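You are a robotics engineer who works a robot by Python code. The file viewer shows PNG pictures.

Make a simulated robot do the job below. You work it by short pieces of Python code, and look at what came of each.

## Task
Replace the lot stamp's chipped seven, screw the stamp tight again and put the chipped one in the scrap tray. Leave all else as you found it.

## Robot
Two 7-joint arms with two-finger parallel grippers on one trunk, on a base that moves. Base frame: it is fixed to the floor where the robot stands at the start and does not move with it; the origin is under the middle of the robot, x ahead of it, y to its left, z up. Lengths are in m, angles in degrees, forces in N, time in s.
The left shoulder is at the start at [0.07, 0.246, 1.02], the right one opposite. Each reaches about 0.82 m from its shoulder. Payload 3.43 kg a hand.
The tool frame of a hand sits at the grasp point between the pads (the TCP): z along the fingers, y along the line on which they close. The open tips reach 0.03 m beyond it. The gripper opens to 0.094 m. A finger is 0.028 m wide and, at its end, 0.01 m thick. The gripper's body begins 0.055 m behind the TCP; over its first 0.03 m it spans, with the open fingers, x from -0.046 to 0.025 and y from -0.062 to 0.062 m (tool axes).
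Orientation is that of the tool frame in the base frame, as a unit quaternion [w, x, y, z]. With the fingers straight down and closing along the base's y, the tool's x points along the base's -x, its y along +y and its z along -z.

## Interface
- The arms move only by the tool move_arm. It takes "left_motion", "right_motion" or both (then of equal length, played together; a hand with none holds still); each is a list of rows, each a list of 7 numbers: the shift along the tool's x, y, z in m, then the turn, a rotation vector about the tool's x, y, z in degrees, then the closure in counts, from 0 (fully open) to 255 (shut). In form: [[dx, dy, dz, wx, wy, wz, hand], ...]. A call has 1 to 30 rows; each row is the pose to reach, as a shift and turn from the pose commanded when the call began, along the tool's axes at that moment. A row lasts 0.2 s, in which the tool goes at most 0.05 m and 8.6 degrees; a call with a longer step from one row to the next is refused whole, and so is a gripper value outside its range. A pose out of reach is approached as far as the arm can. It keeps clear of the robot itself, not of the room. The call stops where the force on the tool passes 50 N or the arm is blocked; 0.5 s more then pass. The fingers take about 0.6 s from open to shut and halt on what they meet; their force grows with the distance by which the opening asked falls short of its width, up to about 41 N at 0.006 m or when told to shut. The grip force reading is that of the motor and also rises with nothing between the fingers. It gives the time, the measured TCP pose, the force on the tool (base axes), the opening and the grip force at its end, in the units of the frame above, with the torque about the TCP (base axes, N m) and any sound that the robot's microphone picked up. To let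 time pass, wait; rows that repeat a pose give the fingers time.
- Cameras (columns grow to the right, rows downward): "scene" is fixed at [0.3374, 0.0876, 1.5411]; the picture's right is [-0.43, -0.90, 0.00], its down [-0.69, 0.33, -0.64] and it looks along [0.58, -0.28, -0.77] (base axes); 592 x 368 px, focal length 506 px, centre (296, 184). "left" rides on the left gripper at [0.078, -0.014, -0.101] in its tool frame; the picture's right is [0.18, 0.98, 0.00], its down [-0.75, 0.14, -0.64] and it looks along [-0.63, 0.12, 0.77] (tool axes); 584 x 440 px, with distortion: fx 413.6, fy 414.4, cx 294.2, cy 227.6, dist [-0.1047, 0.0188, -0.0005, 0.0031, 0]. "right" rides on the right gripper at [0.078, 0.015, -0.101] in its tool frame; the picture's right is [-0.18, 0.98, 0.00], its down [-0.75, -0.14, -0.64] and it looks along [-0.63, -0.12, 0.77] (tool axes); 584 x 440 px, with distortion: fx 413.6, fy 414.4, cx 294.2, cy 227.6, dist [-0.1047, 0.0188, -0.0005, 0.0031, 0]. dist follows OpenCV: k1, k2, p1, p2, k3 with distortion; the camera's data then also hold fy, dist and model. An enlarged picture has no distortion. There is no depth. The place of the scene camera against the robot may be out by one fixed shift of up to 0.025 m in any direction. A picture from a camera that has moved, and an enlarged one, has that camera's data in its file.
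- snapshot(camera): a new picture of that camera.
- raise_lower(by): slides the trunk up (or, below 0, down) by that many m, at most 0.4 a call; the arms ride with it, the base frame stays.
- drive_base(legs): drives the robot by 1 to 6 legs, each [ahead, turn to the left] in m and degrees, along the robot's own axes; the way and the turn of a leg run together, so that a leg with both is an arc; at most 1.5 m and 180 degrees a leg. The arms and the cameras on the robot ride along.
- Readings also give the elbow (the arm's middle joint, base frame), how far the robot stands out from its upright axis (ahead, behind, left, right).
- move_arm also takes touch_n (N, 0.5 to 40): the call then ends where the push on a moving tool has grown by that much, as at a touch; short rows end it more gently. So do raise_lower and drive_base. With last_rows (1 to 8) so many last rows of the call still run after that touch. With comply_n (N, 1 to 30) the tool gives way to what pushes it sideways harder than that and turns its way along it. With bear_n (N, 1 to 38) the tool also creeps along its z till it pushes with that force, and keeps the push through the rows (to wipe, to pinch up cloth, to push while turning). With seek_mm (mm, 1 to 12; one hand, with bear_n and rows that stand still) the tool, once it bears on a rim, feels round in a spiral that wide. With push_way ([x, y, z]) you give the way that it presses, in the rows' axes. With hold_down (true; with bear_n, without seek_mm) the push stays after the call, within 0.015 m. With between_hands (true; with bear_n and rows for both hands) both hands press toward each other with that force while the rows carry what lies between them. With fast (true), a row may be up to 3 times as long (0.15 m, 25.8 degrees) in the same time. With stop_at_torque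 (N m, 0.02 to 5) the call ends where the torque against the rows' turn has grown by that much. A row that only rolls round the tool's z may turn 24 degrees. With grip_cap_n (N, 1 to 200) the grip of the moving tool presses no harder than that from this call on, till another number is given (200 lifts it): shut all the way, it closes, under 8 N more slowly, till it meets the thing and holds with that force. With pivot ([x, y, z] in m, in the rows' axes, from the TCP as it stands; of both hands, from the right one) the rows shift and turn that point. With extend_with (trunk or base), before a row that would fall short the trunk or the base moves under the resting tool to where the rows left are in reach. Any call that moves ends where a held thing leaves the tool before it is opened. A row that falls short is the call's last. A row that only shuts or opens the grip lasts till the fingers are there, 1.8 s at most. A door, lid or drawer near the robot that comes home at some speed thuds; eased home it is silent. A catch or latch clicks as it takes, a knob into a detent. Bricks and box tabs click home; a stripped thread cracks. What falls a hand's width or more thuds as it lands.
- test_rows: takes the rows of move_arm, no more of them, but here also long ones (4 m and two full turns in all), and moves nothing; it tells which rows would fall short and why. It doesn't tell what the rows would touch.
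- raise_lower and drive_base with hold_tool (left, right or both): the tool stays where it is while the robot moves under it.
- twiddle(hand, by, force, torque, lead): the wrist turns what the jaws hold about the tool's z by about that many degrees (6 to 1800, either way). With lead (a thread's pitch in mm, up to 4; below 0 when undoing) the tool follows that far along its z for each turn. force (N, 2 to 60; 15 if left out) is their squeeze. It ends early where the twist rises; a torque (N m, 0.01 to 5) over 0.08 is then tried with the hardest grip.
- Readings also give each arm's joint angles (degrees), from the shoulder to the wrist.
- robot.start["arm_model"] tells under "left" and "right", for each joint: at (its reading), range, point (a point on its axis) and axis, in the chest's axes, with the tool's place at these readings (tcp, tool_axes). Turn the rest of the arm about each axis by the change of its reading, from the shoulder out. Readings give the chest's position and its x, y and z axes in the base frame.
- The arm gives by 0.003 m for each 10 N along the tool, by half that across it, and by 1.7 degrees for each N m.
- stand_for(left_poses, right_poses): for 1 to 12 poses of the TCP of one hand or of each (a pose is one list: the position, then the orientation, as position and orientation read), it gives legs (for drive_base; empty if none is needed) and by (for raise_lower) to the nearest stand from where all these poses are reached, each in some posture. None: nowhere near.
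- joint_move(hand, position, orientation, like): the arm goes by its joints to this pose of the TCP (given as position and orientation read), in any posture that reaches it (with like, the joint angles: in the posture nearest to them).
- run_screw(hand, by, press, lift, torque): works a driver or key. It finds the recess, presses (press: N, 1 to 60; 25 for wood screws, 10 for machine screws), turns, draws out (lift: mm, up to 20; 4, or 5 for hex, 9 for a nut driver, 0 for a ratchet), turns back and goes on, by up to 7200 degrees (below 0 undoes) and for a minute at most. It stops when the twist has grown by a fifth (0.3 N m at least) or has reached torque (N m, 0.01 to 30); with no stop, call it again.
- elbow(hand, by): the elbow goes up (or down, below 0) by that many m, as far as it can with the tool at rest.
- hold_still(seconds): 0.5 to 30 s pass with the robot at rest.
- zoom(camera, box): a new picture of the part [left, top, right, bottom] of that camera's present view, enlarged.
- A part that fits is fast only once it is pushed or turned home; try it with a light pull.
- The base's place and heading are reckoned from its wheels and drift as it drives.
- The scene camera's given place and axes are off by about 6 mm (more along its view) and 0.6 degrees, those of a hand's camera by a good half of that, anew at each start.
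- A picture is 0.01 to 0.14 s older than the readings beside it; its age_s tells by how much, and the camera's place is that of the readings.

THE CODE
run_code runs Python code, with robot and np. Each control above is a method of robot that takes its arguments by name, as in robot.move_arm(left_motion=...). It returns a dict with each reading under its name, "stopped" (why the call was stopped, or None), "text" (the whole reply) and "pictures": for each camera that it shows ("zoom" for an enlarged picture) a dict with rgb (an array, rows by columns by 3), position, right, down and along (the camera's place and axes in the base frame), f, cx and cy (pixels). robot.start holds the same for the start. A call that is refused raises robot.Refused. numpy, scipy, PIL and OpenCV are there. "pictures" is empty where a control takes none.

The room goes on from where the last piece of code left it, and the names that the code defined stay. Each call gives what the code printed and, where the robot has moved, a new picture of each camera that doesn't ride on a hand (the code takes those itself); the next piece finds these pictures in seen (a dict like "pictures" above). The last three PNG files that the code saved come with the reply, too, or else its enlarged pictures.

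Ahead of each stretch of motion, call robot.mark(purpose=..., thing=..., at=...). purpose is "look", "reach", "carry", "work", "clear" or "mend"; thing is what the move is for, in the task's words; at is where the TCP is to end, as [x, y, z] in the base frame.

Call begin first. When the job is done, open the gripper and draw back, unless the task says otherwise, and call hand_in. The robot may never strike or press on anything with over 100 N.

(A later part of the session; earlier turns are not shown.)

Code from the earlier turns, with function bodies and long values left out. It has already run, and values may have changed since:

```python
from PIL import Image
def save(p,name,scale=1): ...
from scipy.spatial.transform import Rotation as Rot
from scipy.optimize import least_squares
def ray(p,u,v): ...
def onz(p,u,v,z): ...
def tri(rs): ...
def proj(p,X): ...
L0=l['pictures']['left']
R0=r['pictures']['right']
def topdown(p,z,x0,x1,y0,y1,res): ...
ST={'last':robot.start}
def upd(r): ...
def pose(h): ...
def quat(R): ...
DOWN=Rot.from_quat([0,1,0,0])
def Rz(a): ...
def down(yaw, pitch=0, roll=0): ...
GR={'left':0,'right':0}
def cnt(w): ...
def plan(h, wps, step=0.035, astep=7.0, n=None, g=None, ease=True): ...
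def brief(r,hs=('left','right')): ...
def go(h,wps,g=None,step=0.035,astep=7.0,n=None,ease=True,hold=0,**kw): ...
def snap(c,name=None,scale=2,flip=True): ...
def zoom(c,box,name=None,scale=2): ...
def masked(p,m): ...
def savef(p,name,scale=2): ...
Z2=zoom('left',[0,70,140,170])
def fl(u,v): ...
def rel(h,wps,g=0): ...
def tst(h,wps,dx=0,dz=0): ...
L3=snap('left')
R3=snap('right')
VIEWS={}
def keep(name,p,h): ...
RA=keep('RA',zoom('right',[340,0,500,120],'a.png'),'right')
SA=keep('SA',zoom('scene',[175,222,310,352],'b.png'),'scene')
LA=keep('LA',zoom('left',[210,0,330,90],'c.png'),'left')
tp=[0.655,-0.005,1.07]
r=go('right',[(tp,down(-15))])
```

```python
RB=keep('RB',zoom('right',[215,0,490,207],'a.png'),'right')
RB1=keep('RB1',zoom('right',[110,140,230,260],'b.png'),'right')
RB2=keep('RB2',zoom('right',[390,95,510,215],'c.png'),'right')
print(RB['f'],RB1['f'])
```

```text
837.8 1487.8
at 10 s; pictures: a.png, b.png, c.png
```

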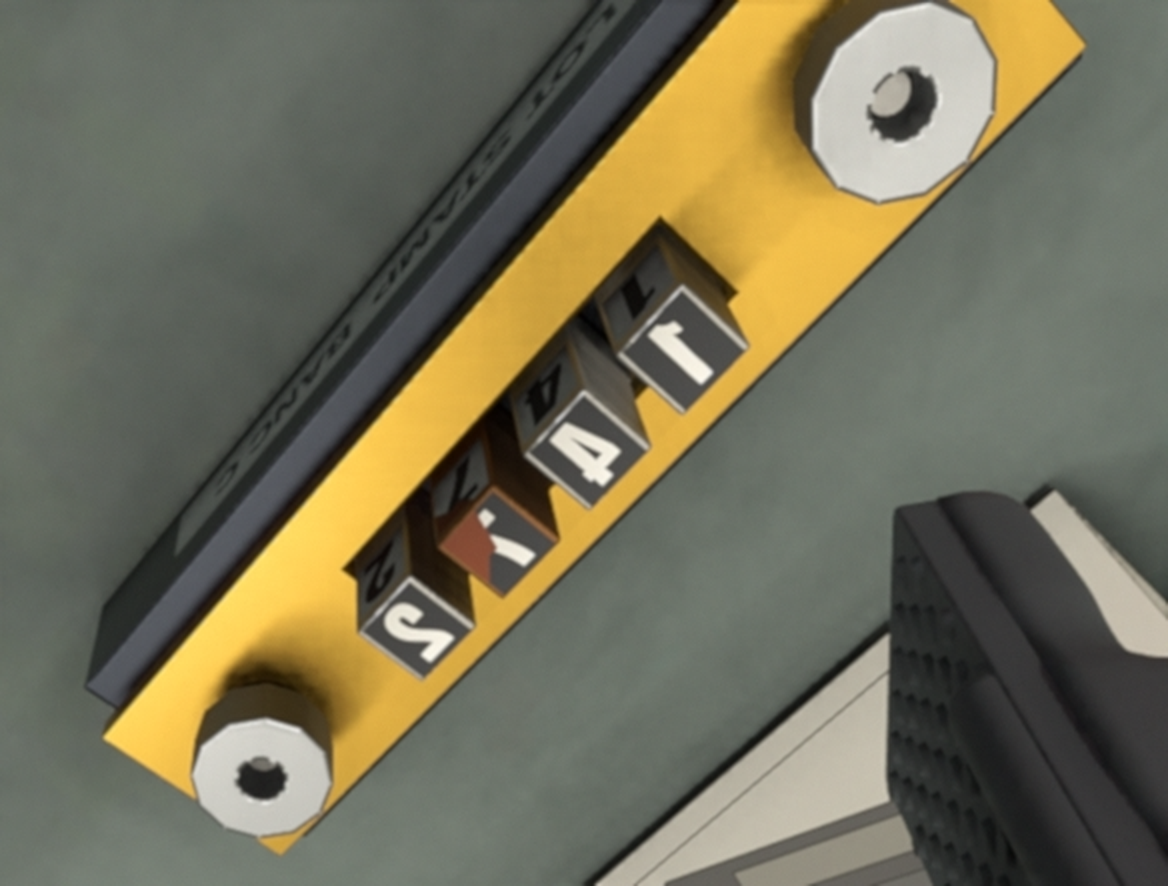

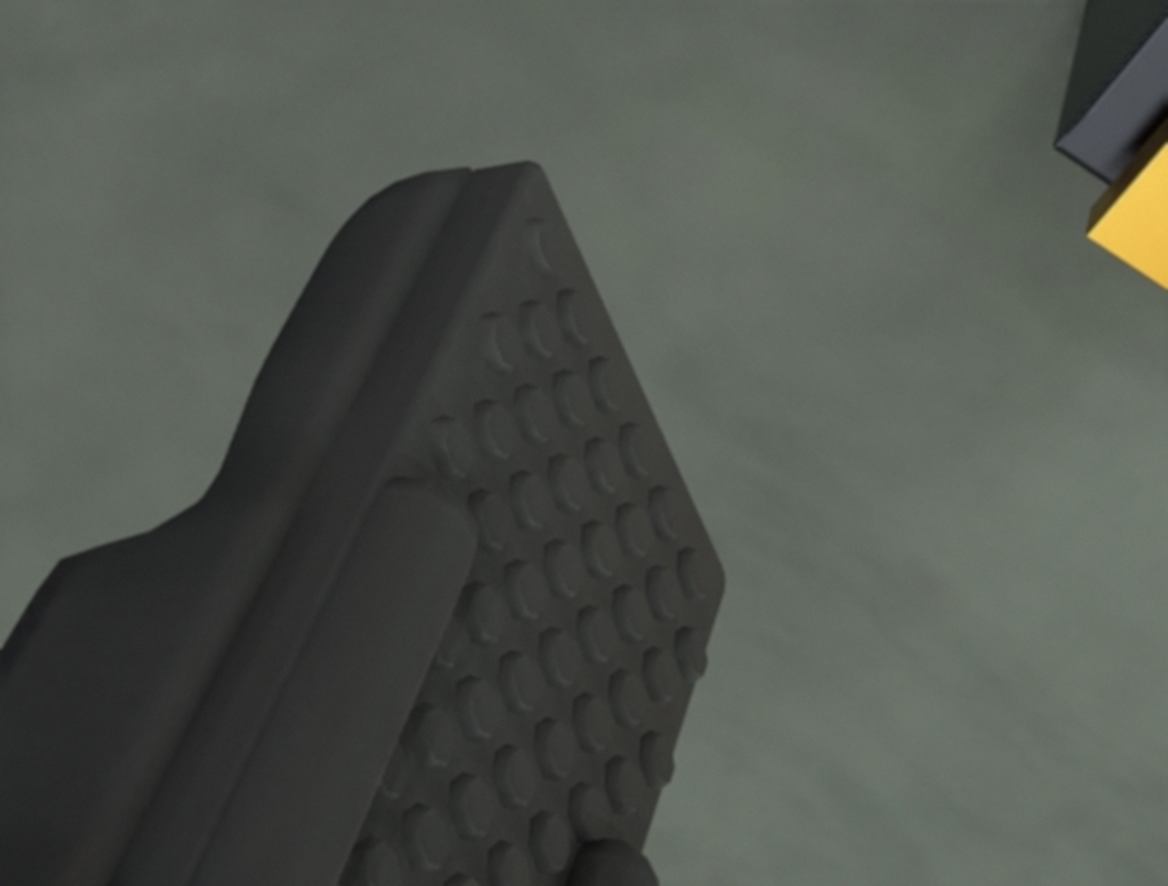

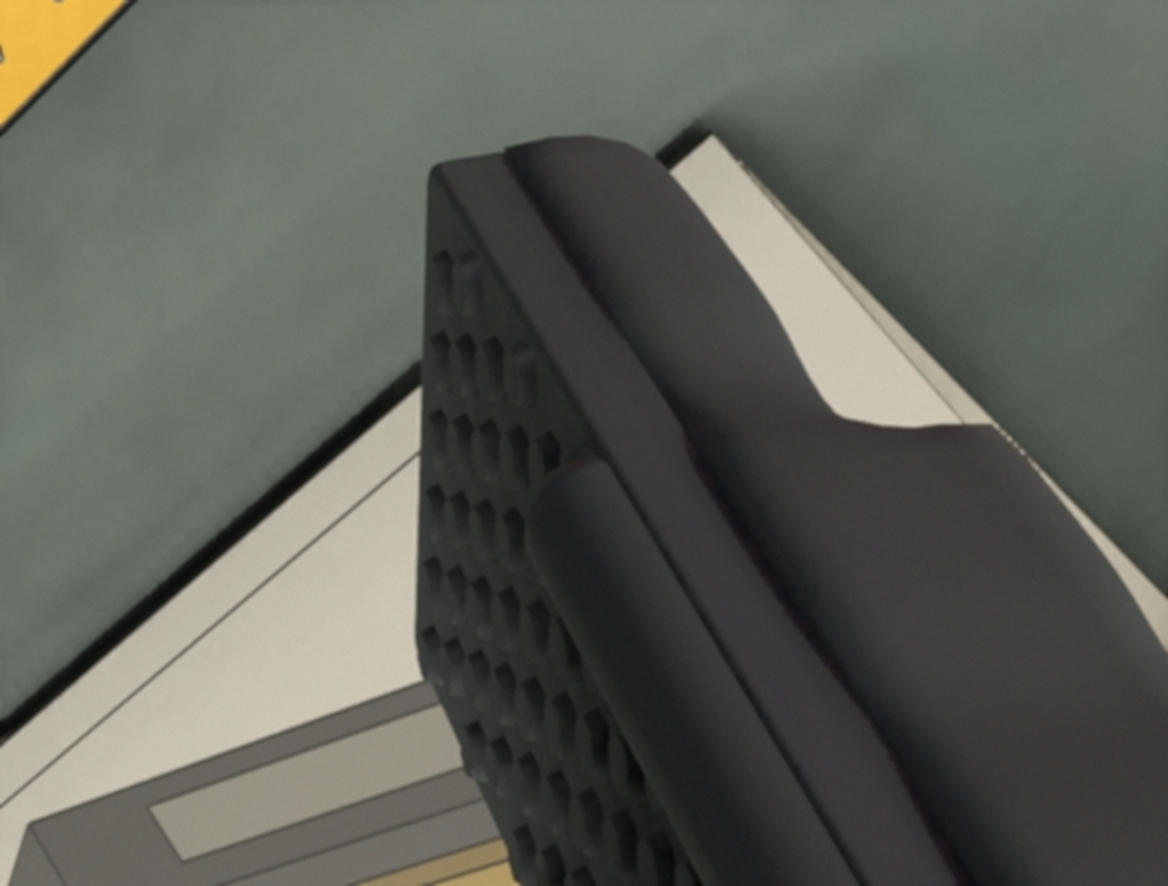

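```python
PAR=dict(cx=.70,cy=.005,yaw=24.5,zt=.92,zn=.915,zp=.895,zb=.885,z0=.85,pitch=.02,hu=.007,hv=.007,nd=.07,pl=.09,pw=.02,bl=.09,bw=.025,
  fw=.012,fz=.03,fy=.047)
for c in ('right','left','scene'):
    for k in 'xyzabc': PAR[c+k]=0.
PRI={}
for c in ('right','left'):
    for k in 'xyz': PRI[c+k]=(0,.0025)
    for k in 'abc': PRI[c+k]=(0,.3)
for k in 'xyz': PRI['scene'+k]=(0,.015)
for k in 'abc': PRI['scene'+k]=(0,.6)
PRI['fz']=(.03,.002);PRI['fy']=(.047,.001);PRI['fw']=(.013,.003)
def S2W(P,u,v,z):
    a=np.radians(P['yaw']);n=np.array([np.cos(a),np.sin(a)]);t=np.array([np.sin(a),-np.cos(a)])
    return np.array([*(np.array([P['cx'],P['cy']])+u*t+v*n),z])
SG={'F':-1,'B':1,'L':-1,'R':1}
EXTRA={}
def feat(P,name,V):
    k=name.split('_')
    if k[0] in EXTRA: return EXTRA[k[0]](P,k,V)
    if k[0]=='nut': return S2W(P,SG[k[1]]*P['nd'],0,P['zn'])
    sv,su=SG[k[1][0]],SG[k[1][1]]
    if k[0][0]=='t': return S2W(P,('1472'.index(k[0][1])-1.5)*P['pitch']+su*P['hu'],sv*P['hv'],P['zt'])
    if k[0]=='pl': return S2W(P,su*P['pl'],sv*P['pw'],P['zp'])
    if k[0]=='bt': return S2W(P,su*P['bl'],sv*P['bw'],P['zb'])
    if k[0]=='bb': return S2W(P,su*P['bl'],sv*P['bw'],P['z0'])
    if k[0]=='fin': return V['tcp']+V['R'].apply([-sv*P['fw'],su*(P['fy']-(0.094-V.get('gap',0.094))/2),P['fz']])
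def cor(V,P=None):
    P=P or PAR;c=V['hand'];q=dict(V)
    d=np.array([P[c+k] for k in 'xyz']);w=np.radians([P[c+k] for k in 'abc'])
    if c!='scene': d=V['R'].apply(d);w=V['R'].apply(w)
    Rr=Rot.from_rotvec(w)
    q['position']=V['position']+d
    for k in ('right','down','along'): q[k]=Rr.apply(V[k])
    return q
OBS={}
OBS['RB']=dict(nut_L=(903,103),nut_R=(262,777),t1_FL=(683,286),t1_FR=(619,355),t1_BR=(683,412),t1_BL=(748,347),t4_FL=(586,391),t4_FR=(526,455),t4_BR=(590,509),t4_BL=(650,447),
 t7_FL=(496,488),t7_FR=(439,547),t7_BR=(503,597),t7_BL=(558,540),t2_FL=(411,577),t2_FR=(359,632),t2_BR=(423,679),t2_BL=(474,626),pl_FR=(104,738),pl_BR=(281,855),pl_BL=(1086,46),bt_FR=(86,687),bb_FR=(104,606))
OBS['RA']=dict(nut_R=(407,328),t2_FR=(672,93),t2_FL=(783,17),t2_BL=(831,131),t2_BR=(721,205),t7_BR=(890,92),pl_FR=(133,245),pl_BR=(298,535),bt_FR=(98,179),bb_FR=(69,121))
OBS['SA']=dict(nut_L=(391,472),nut_R=(789,86),t1_FL=(518,377),t1_FR=(553,342),t1_BR=(513,307),t1_BL=(474,341),t4_FL=(574,321),t4_FR=(611,287),t4_BR=(570,253),t4_BL=(533,288),t7_FL=(631,265),t7_FR=(665,233),t7_BR=(625,200),t7_BL=(588,234),t2_FL=(683,213),t2_FR=(718,181),t2_BR=(678,149),t2_BL=(642,181),pl_FL=(396,632),pl_FR=(906,116),pl_BR=(782,28),pl_BL=(271,521),bt_FL=(420,666),bt_FR=(921,151),bt_BL=(263,528),bb_FL=(435,719),bb_FR=(920,215),bb_BL=(283,586))
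OBS['RB1']=dict(fin_FL=(537,160),fin_BL=(728,583))
OBS['RB2']=dict(fin_FR=(430,165),fin_BR=(416,660))
SIG={'RB1':6,'RB2':6}
def fit(views=None,free=None,verbose=True):
    views=views or list(OBS)
    keys=free or list(PAR)
    # each hand view also gets a small pose error of its own
    hv=[v for v in views if VIEWS[v]['hand']!='scene' and not all(n.startswith('fin') for n in OBS[v])]
    def res(x,det=False):
        P=dict(PAR);P.update(zip(keys,x));out=[];D={}
        ex=x[len(keys):].reshape(-1,6)
        for v in views:
            V=cor(VIEWS[v],P)
            if v in hv:
                e=ex[hv.index(v)];V['position']=V['position']+e[:3]*0.0004;Rr=Rot.from_rotvec(np.radians(e[3:]*0.08))
                for k in ('right','down','along'): V[k]=Rr.apply(V[k])
            X=np.array([feat(P,n,VIEWS[v]) for n in OBS[v]])
            d=proj(V,X)*2+0.5-np.array(list(OBS[v].values()));D[v]=d
            out+=list(d.ravel()/SIG.get(v,1.5))
        out+=[(P[k]-m)/s for k,(m,s) in PRI.items() if k in keys]+list(ex.ravel())
        return D if det else np.array(out)
    x0=np.array([PAR[k] for k in keys]+[0]*6*len(hv),float)
    s=least_squares(res,x0,x_scale='jac',loss='soft_l1',f_scale=2)
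    C=np.linalg.pinv(s.jac.T@s.jac,rcond=1e-15,hermitian=True)
    D=res(s.x,True)
    PAR.update(zip(keys,map(float,s.x)))
    if verbose:
        print(' '.join('%s=%.4f(%.4f)'%(k,PAR[k],np.sqrt(abs(C[i,i]))) for i,k in enumerate(keys)))
        for v in views: print(v,'rms %.2f'%np.sqrt((D[v]**2).mean()),[(n,np.round(d,1).tolist()) for n,d in zip(OBS[v],D[v]) if np.abs(d).max()>4])
        print('view errs',np.round(s.x[len(keys):].reshape(-1,6),1))
fit()
print(feat(PAR,'nut_L',None),feat(PAR,'nut_R',None))
```

```text
cx=0.6965(0.0013) cy=0.0097(0.0007) yaw=24.8506(0.1869) zt=0.9190(0.0024) zn=0.9140(0.0025) zp=0.8948(0.0025) zb=0.8822(0.0026) z0=0.8487(0.0028) pitch=0.0200(0.0001) hu=0.0065(0.0001) hv=0.0070(0.0001) nd=0.0722(0.0004) pl=0.0949(0.0005) pw=0.0219(0.0002) bl=0.0950(0.0005) bw=0.0276(0.0002) fw=0.0138(0.0003) fz=0.0293(0.0018) fy=0.0475(0.0007) rightx=0.0008(0.0012) righty=-0.0009(0.0005) rightz=0.0012(0.0020) righta=-0.0432(0.1374) rightb=0.0507(0.1893) rightc=-0.2069(0.1634) leftx=-0.0000(0.0025) lefty=0.0000(0.0025) leftz=-0.0000(0.0025) lefta=0.0000(0.3000) leftb=-0.0000(0.3000) leftc=0.0000(0.3000) scenex=0.0038(0.0037) sceney=0.0191(0.0027) scenez=0.0088(0.0036) scenea=-0.6177(0.1655) sceneb=0.6929(0.2929) scenec=0.1376(0.2108)
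RB rms 0.65 []
RA rms 0.89 []
SA rms 0.96 []
RB1 rms 1.77 []
RB2 rms 1.79 []
view errs [[ 0.3  0.1  0.2 -0.3 -1.   0.8]
 [-0.3 -0.2 -0.2  0.2  1.1 -0.6]]
[0.6661 0.0752 0.914 ] [ 0.7268 -0.0558  0.914 ]
at 10 s; pictures: none, as the robot has not moved
```

```python
def totool(V,u,v,axis,val):
    o,d=ray(cor(V),(u-.5)/2,(v-.5)/2);o=V['R'].inv().apply(o-V['tcp']);d=V['R'].inv().apply(d)
    return o+d*(val-o[axis])/d[axis]
for uv in [(430,165),(650,150),(775,310),(838,415),(992,425),(1168,655),(600,452)]: print(uv,totool(RB2,*uv,0,0.0135))
nL=feat(PAR,'nut_L',None)
tp=[nL[0],nL[1],0.972]
wps=[([nL[0]-0.003,nL[1]-0.015,1.0],down(-90)),(tp,down(-110))]
print(robot.test_rows(right_motion=plan('right',wps))['text'])
r=go('right',wps,g=cnt(0.044))
RC0=keep('RC0',snap('right','a.png'),'right')
```

```text
(430, 165) [0.0135 0.0477 0.0302]
(650, 150) [0.0135 0.057  0.0281]
(775, 310) [0.0135 0.0573 0.0123]
(838, 415) [0.0135 0.0568 0.0036]
(992, 425) [0.0135 0.0617 0.0012]
(1168, 655) [ 0.0135  0.0614 -0.0147]
(600, 452) [0.0135 0.0477 0.0036]
every row is in reach
t 13.3 stopped None
right [0.6682 0.075  0.9708] yaw,roll,pitch [-109.8    0.3   -0.1] F [0.5, 0.2, 0.0] T [0.01, 0.01, 0.02] gap 0.044 gf 0.0 q [132.3, -0.9, 61.6, 100.9, 112.2, 72.0, -10.7]
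  > right joints allow a turn about the tool's z of: [170.0, -160.0]
at 13 s; pictures: scene, a.png
```

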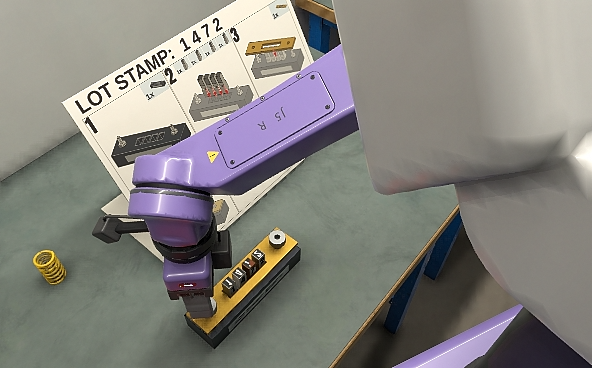

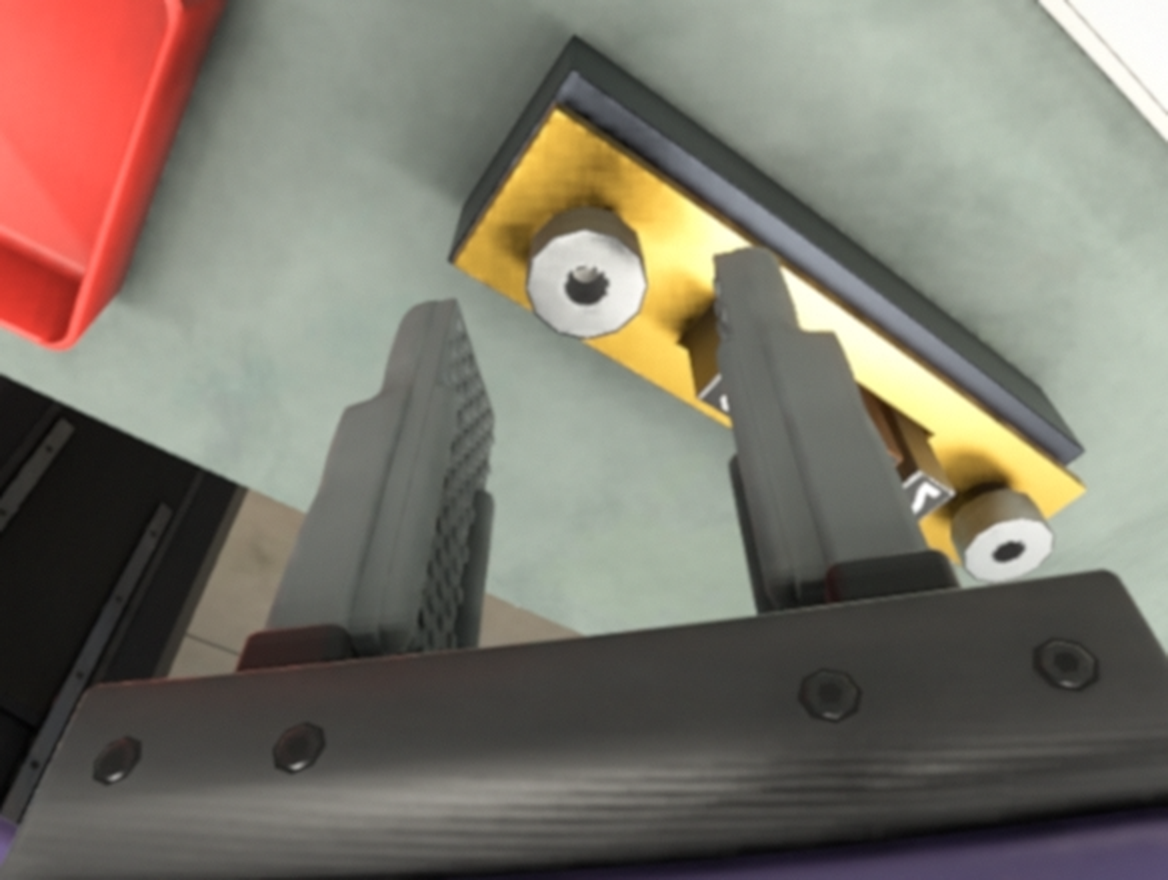

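```python
RC=keep('RC',zoom('right',[185,10,425,190],'a.png'),'right');RC['gap']=0.044
RC1=keep('RC1',zoom('right',[420,170,570,300],'b.png'),'right')
def pred(V,names): 
    return {n:np.round(proj(cor(V),feat(PAR,n,V))[0]*2+.5,1).tolist() for n in names}
print(pred(RC,['nut_L','pl_FL','pl_BL','bt_BL','bt_FL','bb_BL','t1_FL','fin_FL','fin_BL','fin_FR']))
print(pred(RC1,['nut_R','pl_BR','bt_BR','bb_BR','t2_BR','t2_BL']))
```

```text
{'nut_L': [532.9, 625.5], 'pl_FL': [213.3, 580.4], 'pl_BL': [460.6, 193.3], 'bt_BL': [497.6, 95.1], 'bt_FL': [199.7, 567.3], 'bb_BL': [499.6, 10.4], 't1_FL': [797.6, 898.9], 'fin_FL': [232.0, 671.1], 'fin_BL': [324.9, 963.5], 'fin_FR': [839.3, 568.4]}
{'nut_R': [646.6, 683.3], 'pl_BR': [927.6, 483.3], 'bt_BR': [917.5, 352.7], 'bb_BR': [753.7, 141.3], 't2_BR': [458.5, 491.3], 't2_BL': [344.1, 417.1]}
at 13 s; pictures: a.png, b.png
```

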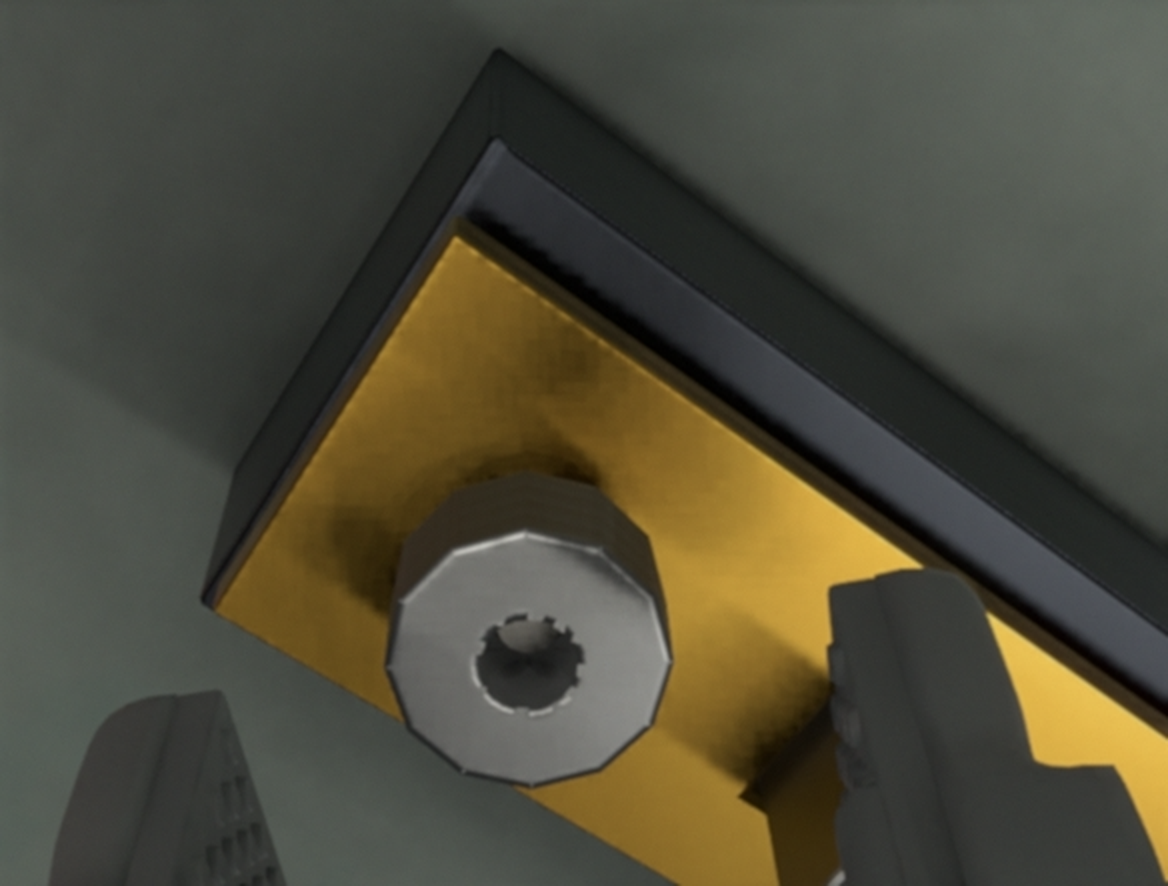

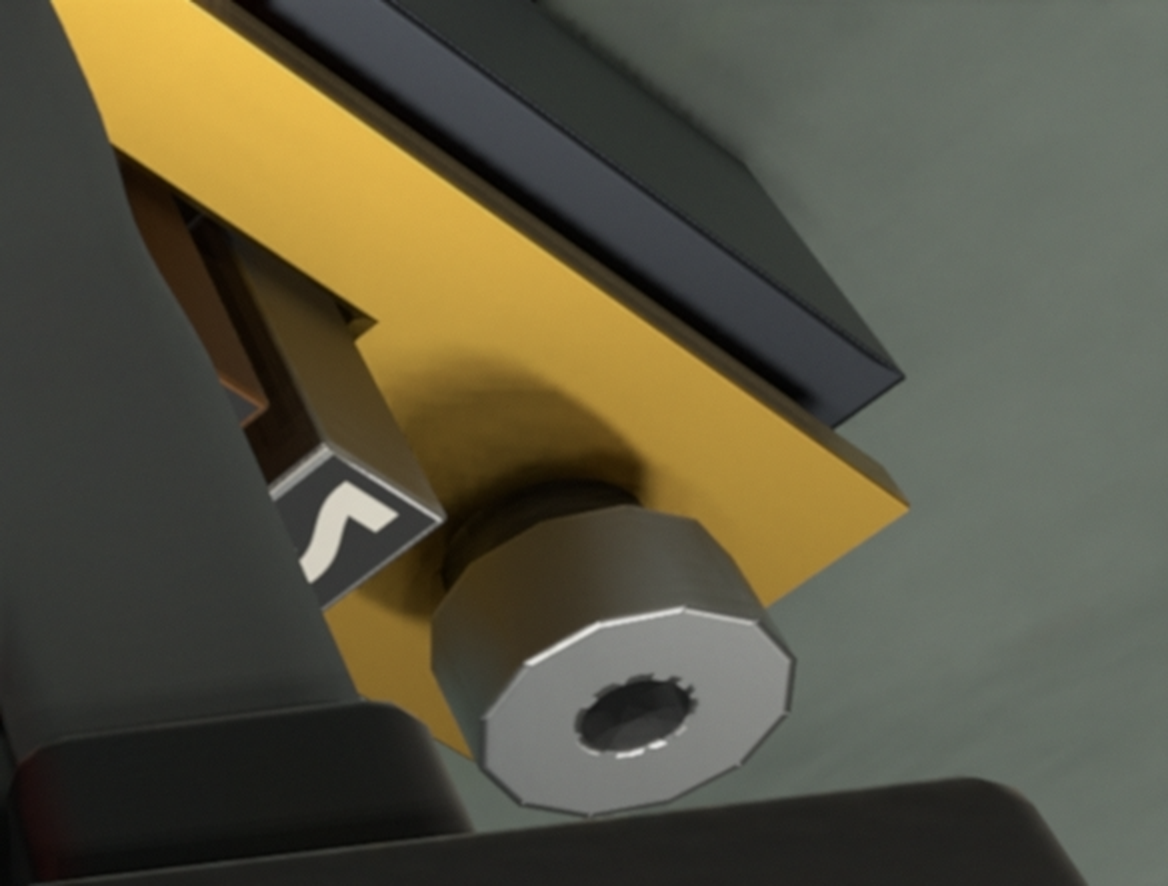

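```python
rr=robot.snapshot(camera='right');print(rr.keys());print(rr['text'])
def camT(V):
    M=np.stack([V['right'],V['down'],V['along']],1)
    return V['R'].inv().apply(V['position']-V['tcp']),np.degrees((V['R'].inv()*Rot.from_matrix(M)).as_rotvec())
for n in ('RA','RB','RC','LA'): print(n,camT(VIEWS[n]),VIEWS[n]['position'])
for h,p in (('right',R0),('left',L0)):
    q=robot.start[h+'_orientation'];V=dict(p,tcp=np.array(robot.start[h+'_position']),R=Rot.from_quat([q[1],q[2],q[3],q[0]]));print(h,camT(V))
```

```text
dict_keys(['stopped', 'text', 'taken', 'pictures'])
taken
RA (array([ 0.0779,  0.0148, -0.1028]), array([-28.8606, -34.9246,  96.0833])) [ 0.6168 -0.1206  1.2722]
RB (array([ 0.0791,  0.0144, -0.1009]), array([-28.844 , -34.9425,  96.1533])) [0.5829 0.0293 1.1719]
RC (array([ 0.0783,  0.0128, -0.1008]), array([-29.1766, -34.8939,  96.0855])) [0.7062 0.1444 1.0717]
LA (array([ 0.0784, -0.0143, -0.0997]), array([-33.2675, -27.6123,  75.9571])) [0.6659 0.2713 1.294 ]
right (array([ 0.0776,  0.0155, -0.0988]), array([-29.0264, -34.9628,  96.2001]))
left (array([ 0.078 , -0.0149, -0.1015]), array([-33.2424, -27.4199,  75.9675]))
at 13 s; pictures: none, as the robot has not moved
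```

```python
print(rr['pictures']['right']['position'],rr['pictures']['right']['along'],RC0['position'],RC0['along'],RC['position'],RC['along'])
r=upd(robot.hold_still(seconds=0.5));brief(r);print(r['chest position'],r['chest axes'],r['robot x, y, heading'])
V=keep('tmp',snap('right'),'right');print(V['position'],V['along'],camT(V))
AM=robot.start['arm_model']
def FK(h,q,r):
    m=AM[h];T=np.eye(4)
    for a0,pt,ax,qi in zip(m['at'],m['point'],m['axis'],q):
        ax=np.array(ax)/np.linalg.norm(ax);R=Rot.from_rotvec(ax*np.radians(qi-a0)).as_matrix();M=np.eye(4);M[:3,:3]=R;M[:3,3]=np.array(pt)-R@np.array(pt);T=T@M
    p=T[:3,:3]@np.array(m['tcp'])+T[:3,3]
    return np.array(r['chest position'])+np.array(r['chest axes']).T@p
print(FK('right',r['right_joint angles'],r))
```

```text
[0.7062 0.1444 1.0717] [-0.3197 -0.5567 -0.7668] [0.7062 0.1444 1.0717] [-0.3197 -0.5567 -0.7668] [0.7062 0.1444 1.0717] [-0.3197 -0.5567 -0.7668]
t 13.8 stopped None
left [0.7347 0.3671 1.2401] yaw,roll,pitch [48.1  0.3 27.1] F [0.2, -0.7, 0.1] T [0.03, 0.01, 0.02] gap 0.094 gf 0.1 q [164.4, 59.6, 51.7, 104.8, -27.5, -136.8, 130.5]
right [0.6682 0.0746 0.9707] yaw,roll,pitch [-109.7    0.4    0. ] F [-0.7, -0.5, 0.1] T [0.02, -0.02, -0.02] gap 0.044 gf 0.1 q [132.3, -0.9, 61.5, 101.0, 112.2, 71.9, -10.7]
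  > left_mean force: [-0.3, -0.03, -0.15]
  > right_mean force: [0.03, -0.26, -0.22]
[0.2948, -0.0011, 1.1202] [[1.0, -0.0009, -0.0001], [0.0009, 1.0, -0.0003], [0.0001, 0.0003, 1.0]] [0.2968, 0.002, -0.2]
[0.706  0.144  1.0717] [-0.3186 -0.5566 -0.7672] (array([ 0.0781,  0.0129, -0.1009]), array([-29.0232, -34.8888,  96.0872]))
[0.6674 0.0754 0.9701]
at 14 s; pictures: scene
```

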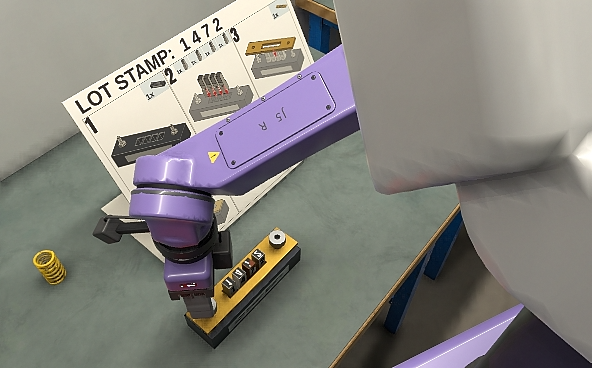

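```python
CT={'right':(np.array([.078,.0147,-.101]),Rot.from_rotvec(np.radians([-28.97,-34.92,96.13]))),
    'left':(np.array([.078,-.0145,-.101]),Rot.from_rotvec(np.radians([-33.25,-27.5,75.96])))}
def campose(p,h):
    R=Rot.from_matrix(np.stack([p['right'],p['down'],p['along']],1))*CT[h][1].inv()
    return p['position']-R.apply(CT[h][0]),R
def avg(ps,w=None):
    w=np.ones(len(ps)) if w is None else np.array(w,float)
    return sum(p[0]*k for p,k in zip(ps,w))/w.sum(),Rot.concatenate([p[1] for p in ps]).mean(w)
STOPS={}; STOPE={}
def restop(name,stop,extra=[]):
    V=VIEWS[name];h=V['hand'];V['stop']=stop
    if stop not in STOPS: STOPS[stop]=avg([(V['tcp'],V['R']),campose(V,h)]+extra);STOPE[stop]=np.zeros(6)
restop('RA','a');
for n in ('RB','RB0','RB1','RB2'): restop(n,'b',[(np.array([0.655,-0.005,1.07]),down(-15))])
for n in ('RC','RC0','RC1'): restop(n,'c',[(np.array([nL[0],nL[1],0.9715]),down(-109.9))])
def stoppose(s,e=None):
    e=STOPE[s] if e is None else e
    p,R=STOPS[s];return p+e[:3]*0.0007,Rot.from_rotvec(np.radians(e[3:]*0.13))*R
def cor(V,P=None,e=None):
    P=P or PAR;c=V['hand'];q=dict(V)
    d=np.array([P[c+k] for k in 'xyz']);Rr=Rot.from_rotvec(np.radians([P[c+k] for k in 'abc']))
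    if c=='scene':
        q['position']=V['position']+d
        for k in ('right','down','along'): q[k]=Rr.apply(V[k])
        return q
    p,R=stoppose(V['stop'],e);q['tcp']=p;q['R']=R
    q['position']=p+R.apply(CT[c][0]+d);M=(R*Rr*CT[c][1]).as_matrix()
    q['right'],q['down'],q['along']=M.T
    return q
def fit(views=None,free=None,verbose=True):
    views=views or list(OBS)
    keys=free if free is not None else list(PAR)
    ss=sorted({VIEWS[v]['stop'] for v in views if VIEWS[v]['hand']!='scene'})
    def res(x,det=False):
        P=dict(PAR);P.update(zip(keys,x));out=[];D={}
        ex=x[len(keys):].reshape(-1,6)
        for v in views:
            V=VIEWS[v];V=cor(V,P,ex[ss.index(V['stop'])] if V['hand']!='scene' else None)
            X=np.array([feat(P,n,V) for n in OBS[v]])
            d=proj(V,X)*2+0.5-np.array(list(OBS[v].values()));D[v]=d
            sg=np.array([SIG.get(v,1.5)*(2.5 if n.startswith(('fin','bb','bt')) else 1) for n in OBS[v]])
            out+=list((d/sg[:,None]).ravel())
        out+=[(P[k]-m)/s for k,(m,s) in PRI.items() if k in keys]+list(ex.ravel())
        return D if det else np.array(out)
    x0=np.concatenate([[PAR[k] for k in keys]]+[STOPE[s] for s in ss])
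    s=least_squares(res,x0,x_scale='jac',loss='soft_l1',f_scale=2,max_nfev=25)
    C=np.linalg.pinv(s.jac.T@s.jac,rcond=1e-15,hermitian=True)
    D=res(s.x,True)
    PAR.update(zip(keys,map(float,s.x)))
    for k,e in zip(ss,s.x[len(keys):].reshape(-1,6)): STOPE[k]=e
    if verbose:
        print(' '.join('%s=%.4f(%.4f)'%(k,PAR[k],np.sqrt(abs(C[i,i]))) for i,k in enumerate(keys)))
        for v in views: print(v,'rms %.2f'%np.sqrt((D[v]**2).mean()),[(n,np.round(d,1).tolist()) for n,d in zip(OBS[v],D[v]) if np.abs(d).max()>4])
        print({k:np.round(STOPE[k],1).tolist() for k in ss})
def pred(V,names): 
    V=cor(V);return {n:np.round(proj(V,feat(PAR,n,V))[0]*2+.5,1).tolist() for n in names}
def totool(V,u,v,axis,val):
    V=cor(V);o,d=ray(V,(u-.5)/2,(v-.5)/2);o=V['R'].inv().apply(o-V['tcp']);d=V['R'].inv().apply(d)
    return o+d*(val-o[axis])/d[axis]
def toz(V,u,v,z): return onz(cor(V),(u-.5)/2,(v-.5)/2,z)
SIG={'RB1':2.5,'RB2':2.5,'RC1':2.5}
OBS['RC']=dict(nut_L=(528,663),pl_FL=(215,610),pl_BL=(456,235),bt_BL=(498,139),bt_FL=(200,601),bb_BL=(498,48),fin_FL=(222,689),fin_FR=(828,586))
OBS['RC1']=dict(nut_R=(635,715),pl_BR=(910,507),bt_BR=(905,376),bb_BR=(745,163),t2_BR=(445,520),t2_BL=(328,443))
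fit()
nL=feat(PAR,'nut_L',None);nR=feat(PAR,'nut_R',None);print(nL,nR,stoppose('c')[0],(stoppose('c')[1]*DOWN.inv()).as_euler('ZXY',degrees=True))
cs=[(527,532),(603,549),(654,597),(672,660),(653,724),(601,769),(530,786),(463,772),(408,727),(389,665),(401,601),(454,550)]
W=np.array([toz(RC,*c,PAR['zn']) for c in cs]);c0=W.mean(0);print(c0,np.linalg.norm(W-c0,axis=1),np.degrees(np.arctan2((W-c0)[:,1],(W-c0)[:,0]))%30)
for c in [(527,472),(598,485)]:
    print(tri([ray(cor(RC),(c[0]-.5)/2,(c[1]-.5)/2),(W[0 if c[0]<550 else 1],np.array([0,0,1.]))]))
```

```text
cx=0.6949(0.0006) cy=0.0093(0.0006) yaw=24.8751(0.1718) zt=0.9200(0.0019) zn=0.9157(0.0019) zp=0.8959(0.0020) zb=0.8839(0.0020) z0=0.8504(0.0022) pitch=0.0200(0.0001) hu=0.0065(0.0000) hv=0.0070(0.0001) nd=0.0719(0.0003) pl=0.0945(0.0004) pw=0.0217(0.0001) bl=0.0945(0.0004) bw=0.0276(0.0002) fw=0.0139(0.0002) fz=0.0296(0.0016) fy=0.0478(0.0003) rightx=0.0025(0.0007) righty=-0.0013(0.0004) rightz=0.0008(0.0017) righta=-0.0411(0.1218) rightb=0.0553(0.1606) rightc=-0.1538(0.1533) leftx=-0.0000(0.0025) lefty=0.0000(0.0025) leftz=-0.0000(0.0025) lefta=0.0000(0.3000) leftb=0.0000(0.3000) leftc=0.0000(0.3000) scenex=0.0035(0.0038) sceney=0.0198(0.0035) scenez=0.0058(0.0036) scenea=-0.7425(0.2496) sceneb=0.6169(0.3386) scenec=0.0964(0.2154)
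RB rms 0.71 []
RA rms 1.19 []
SA rms 0.97 []
RB1 rms 2.11 []
RB2 rms 1.95 []
RC rms 1.01 []
RC1 rms 1.99 [('t2_BL', [0.4, 4.2])]
{'a': [-0.1, 0.3, -0.2, 0.2, 0.5, -0.1], 'b': [-0.2, -0.7, -0.2, -0.5, -0.1, 0.5], 'c': [0.3, 0.4, 0.3, -0.4, -0.3, -0.3]}
[0.6647 0.0745 0.9157] [ 0.7252 -0.056   0.9157] [0.6672 0.0755 0.9712] [-109.8448    0.3063   -0.0378]
[0.6647 0.0743 0.9157] [0.0125 0.0126 0.0127 0.0127 0.0128 0.0128 0.0127 0.0128 0.0128 0.0126
 0.0128 0.0127] [ 0.5411 29.6632  0.3819  1.203   1.0139  0.9105 29.6881  0.5126 29.4253
 29.8887  0.8573  0.2944]
(array([0.6708, 0.0852, 0.9031]), [2.0442255499547648e-05, 2.04422554995765e-05])
(array([0.6756, 0.0805, 0.9024]), [6.063383326512502e-06, 6.063383326737297e-06])
at 14 s; pictures: none, as the robot has not moved
```

```python
def meas(h):
    r=ST['last'];q=r[h+'_orientation']
    return np.array(r[h+'_position'],float),Rot.from_quat([q[1],q[2],q[3],q[0]])
BEL={'right':stoppose('c'),'left':avg([meas('left'),(LA['tcp'],LA['R']),campose(LA,'left')])}
def pose(h): return BEL[h]
def ypr(R):
    e=(R*DOWN.inv()).as_euler('ZXY',degrees=True);return np.round([e[0],e[1],-e[2]],2)
def brief(r,hs=('left','right')):
    print('t',r.get('t'),'stopped',r.get('stopped'))
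    for h in hs:
        p,R=meas(h)
        print(h,p,'ypr',ypr(R),'| bel',BEL[h][0],ypr(BEL[h][1]),'F',r[h+'_contact_force'],'T',r[h+'_wrist_torque'],'gap',r[h+'_finger_gap'],'gf',r[h+'_grasp_force'],'q',r[h+'_joint angles'])
    keys=set(k for k in robot.start.keys())
    for ln in r['text'].split('\n'):
        if ln.split(':')[0] not in keys: print('  >',ln)
def apply_row(h,row):
    p,R=BEL[h];BEL[h]=(p+R.apply(row[:3]),R*Rot.from_rotvec(np.radians(row[3:6])))
def run(rowsd,**kw):
    r=upd(robot.move_arm(**{h+'_motion':v for h,v in rowsd.items()},**kw))
    for h,v in rowsd.items():
        if r['stopped'] or kw.get('bear_n') or kw.get('comply_n'): BEL[h]=meas(h)
        else: apply_row(h,v[-1])
        GR[h]=v[-1][6]
    brief(r,tuple(rowsd));return r
def go(h,wps,g=None,step=0.035,astep=7.0,n=None,ease=True,hold=0,then=None,**kw):
    rows=plan(h,wps,step,astep,n,g,ease)
    rows+= [rows[-1]]*hold
    if then is not None: rows+=[rows[-1][:6]+[then]]
    return run({h:rows},**kw)
NS=[0]
def keep(name,p,h,stop=None):
    q=dict(p);q['hand']=h;VIEWS[name]=q
    if h!='scene':
        q['tcp'],q['R']=meas(h);q['gap']=ST['last'][h+'_finger_gap']
        q['stop']=stop=stop or '%s%.1f'%(h[0],ST['last']['t'])
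        if stop not in STOPS: STOPS[stop]=avg([meas(h),campose(q,h),BEL[h]],[1,1,2]);STOPE[stop]=np.zeros(6)
    return q
zg=PAR['zn']-0.0135+PAR['fz']
robot.mark(purpose='reach',thing='left thumb nut',at=[nL[0],nL[1],zg])
r=go('right',[([nL[0],nL[1],0.95],down(-105)),([nL[0],nL[1],zg],down(-104.6))],g=cnt(0.038),step=0.012,then=255,grip_cap_n=35)
RD=keep('RD',zoom('right',[185,90,425,270],'a.png'),'right')
```

```text
t 15.8 stopped None
right [0.6647 0.074  0.931 ] ypr [-104.95   -0.23    0.11] | bel [0.6647 0.0745 0.9318] [-104.6    0.    -0. ] F [-0.6, -0.5, 0.6] T [0.01, -0.01, 0.01] gap 0.0248 gf 32.9 q [127.9, -2.2, 59.5, 101.7, 109.4, 67.5, -11.9]
  > right joints allow a turn about the tool's z of: [150.0, -160.0]
at 16 s; pictures: scene, a.png
```

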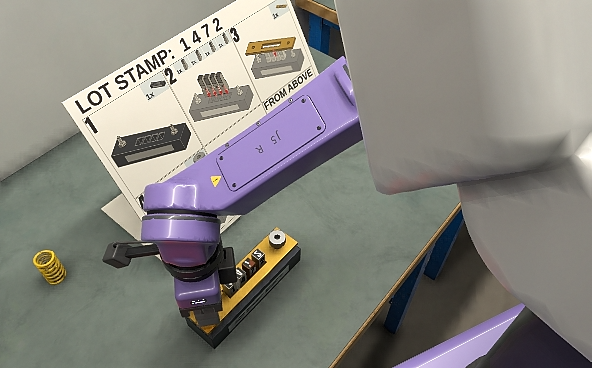

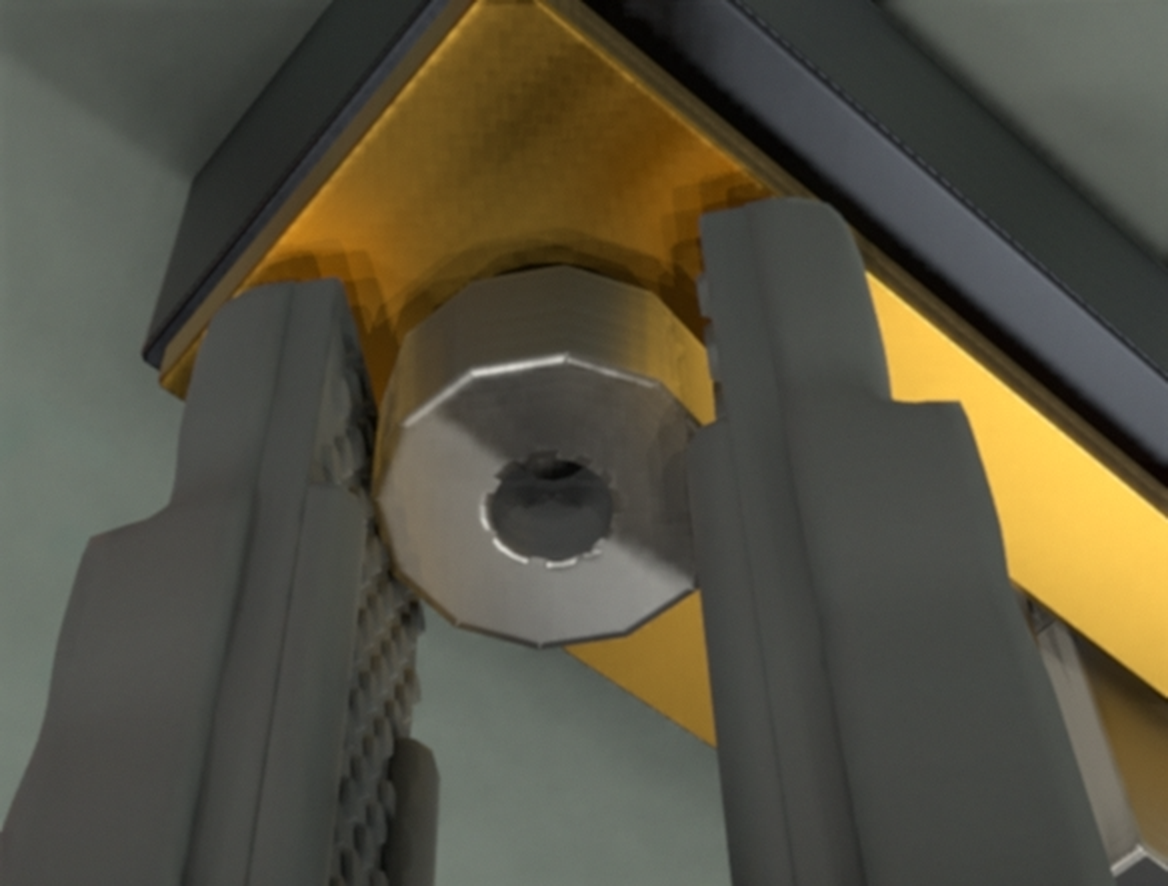

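```python
print(pred(RD,['nut_L','pl_FL','bt_FL','fin_FL','fin_FR']))
print(totool(RD,549,510,2,PAR['fz']-0.0135))
SB=zoom('scene',[175,222,310,352])
robot.mark(purpose='work',thing='left thumb nut',at=list(BEL['right'][0]))
r=run({'right':[[0,0,0,0,0,-a,255] for a in (2,4,6,8)]},stop_at_torque=0.6)
SC=zoom('scene',[175,222,310,352])
Image.fromarray(np.concatenate([SB['rgb'],SC['rgb']],0)).resize((888,1104)).save('b.png')
RE=keep('RE',zoom('right',[185,90,425,270],'a.png'),'right')
print(pred(RE,['nut_L','pl_FL','bt_FL','fin_FL','fin_FR']))
```

```text
{'nut_L': [553.7, 505.9], 'pl_FL': [161.6, 385.8], 'bt_FL': [144.8, 357.4], 'fin_FL': [341.2, 276.5], 'fin_FR': [698.1, 216.1]}
[-0.     -0.0003  0.0161]
t 17.0 stopped None
right [0.6647 0.074  0.931 ] ypr [-96.97  -0.09  -0.08] | bel [0.6647 0.0745 0.9318] [-96.6   0.   -0. ] F [0.0, -0.8, 0.8] T [-0.01, -0.04, -0.02] gap 0.0248 gf 32.7 q [128.1, -2.2, 59.6, 101.7, 109.6, 67.7, -19.9]
  > right joints allow a turn about the tool's z of: [160.0, -150.0]
{'nut_L': [550.8, 506.6], 'pl_FL': [151.2, 338.9], 'bt_FL': [126.8, 307.7], 'fin_FL': [341.2, 276.5], 'fin_FR': [698.1, 216.1]}
at 17 s; pictures: scene, b.png, a.png
```

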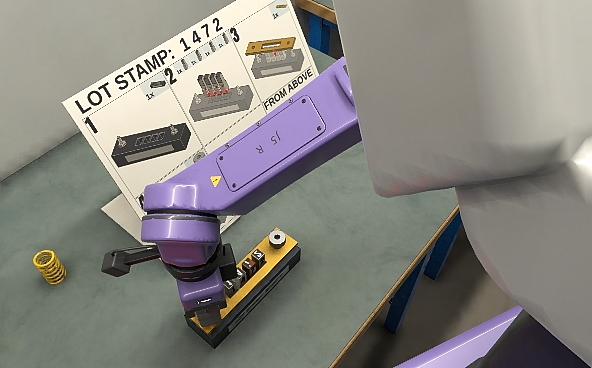

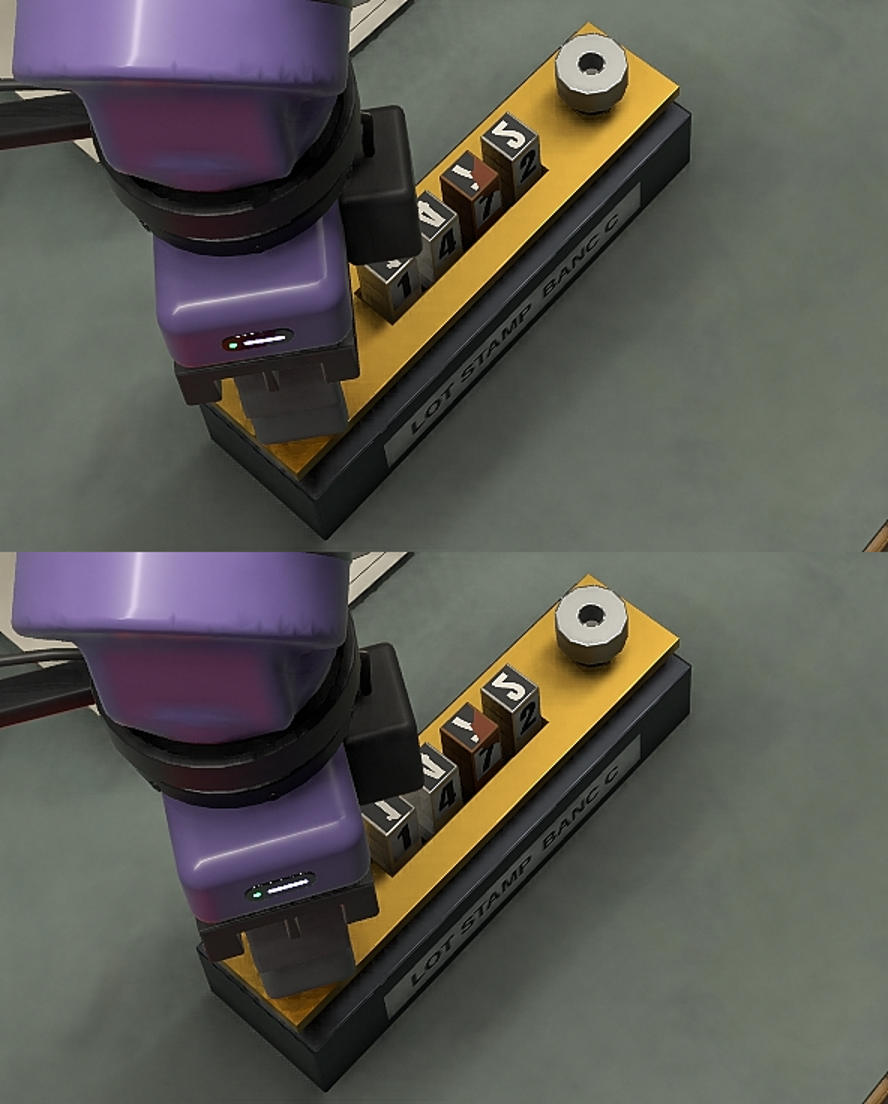

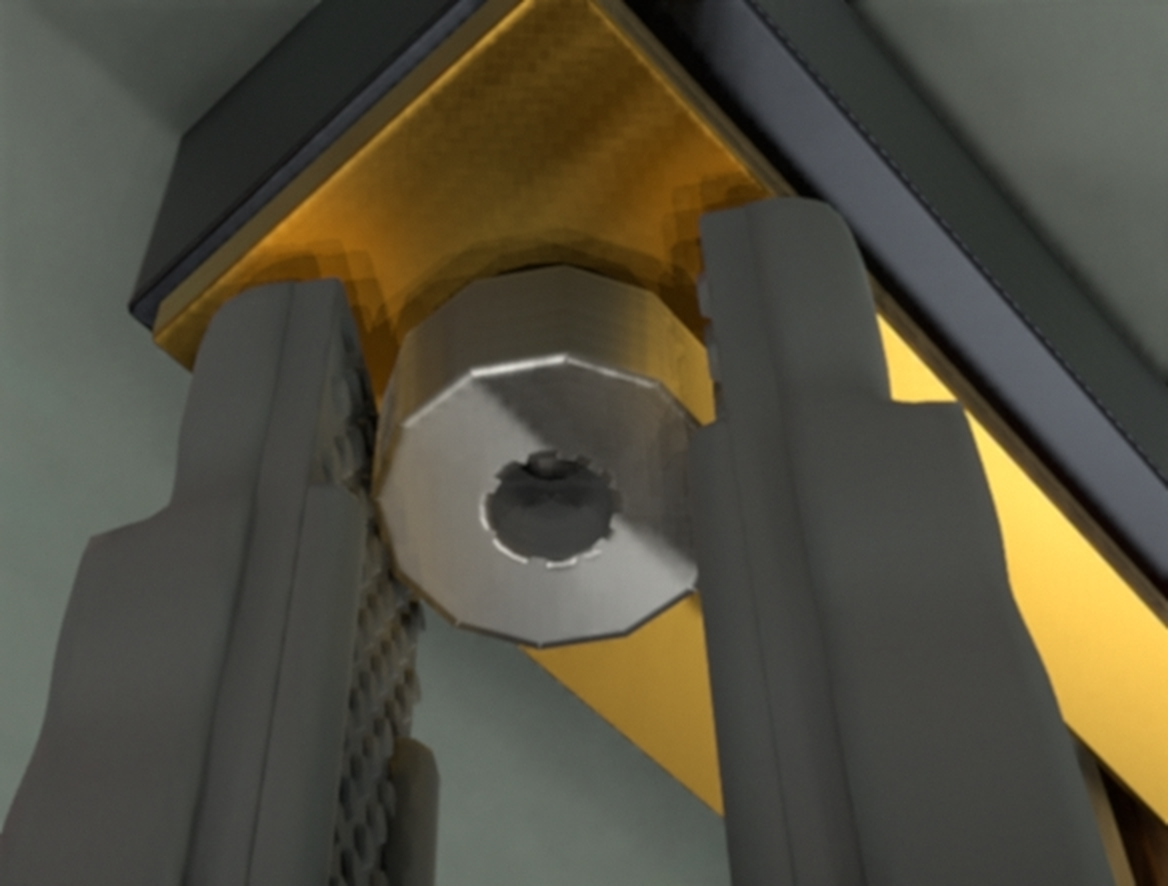

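```python
r=upd(robot.twiddle(hand='right',by=-1080,force=15,torque=0.3,lead=-1.0));brief(r,('right',))
BEL['right']=meas('right')
RF=keep('RF',zoom('right',[185,90,425,270],'a.png'),'right')
print(pred(RF,['nut_L','pl_FL','bt_FL','pl_BL','fin_FL','fin_FR']))
```

```text
t 88.9 stopped None
right [0.666  0.074  0.9341] ypr [33.36 -0.2  -0.54] | bel [0.6647 0.0745 0.9318] [-96.6   0.   -0. ] F [1.0, -0.4, -0.3] T [0.03, 0.0, 0.02] gap 0.0394 gf 0.0 q [112.0, 4.8, 72.6, 101.3, 85.0, 85.6, -148.4]
  > left_mean force: [-0.12, -0.02, 0.07]
  > right_mean force: [0.18, -0.17, 0.12]
  > fingers rolled: -1030.0
  > strokes: 7
{'nut_L': [563.5, 477.6], 'pl_FL': [862.7, 69.1], 'bt_FL': [848.1, -68.7], 'pl_BL': [827.6, 552.3], 'fin_FL': [245.0, 292.8], 'fin_FR': [799.8, 198.9]}
at 89 s; pictures: scene, a.png
```

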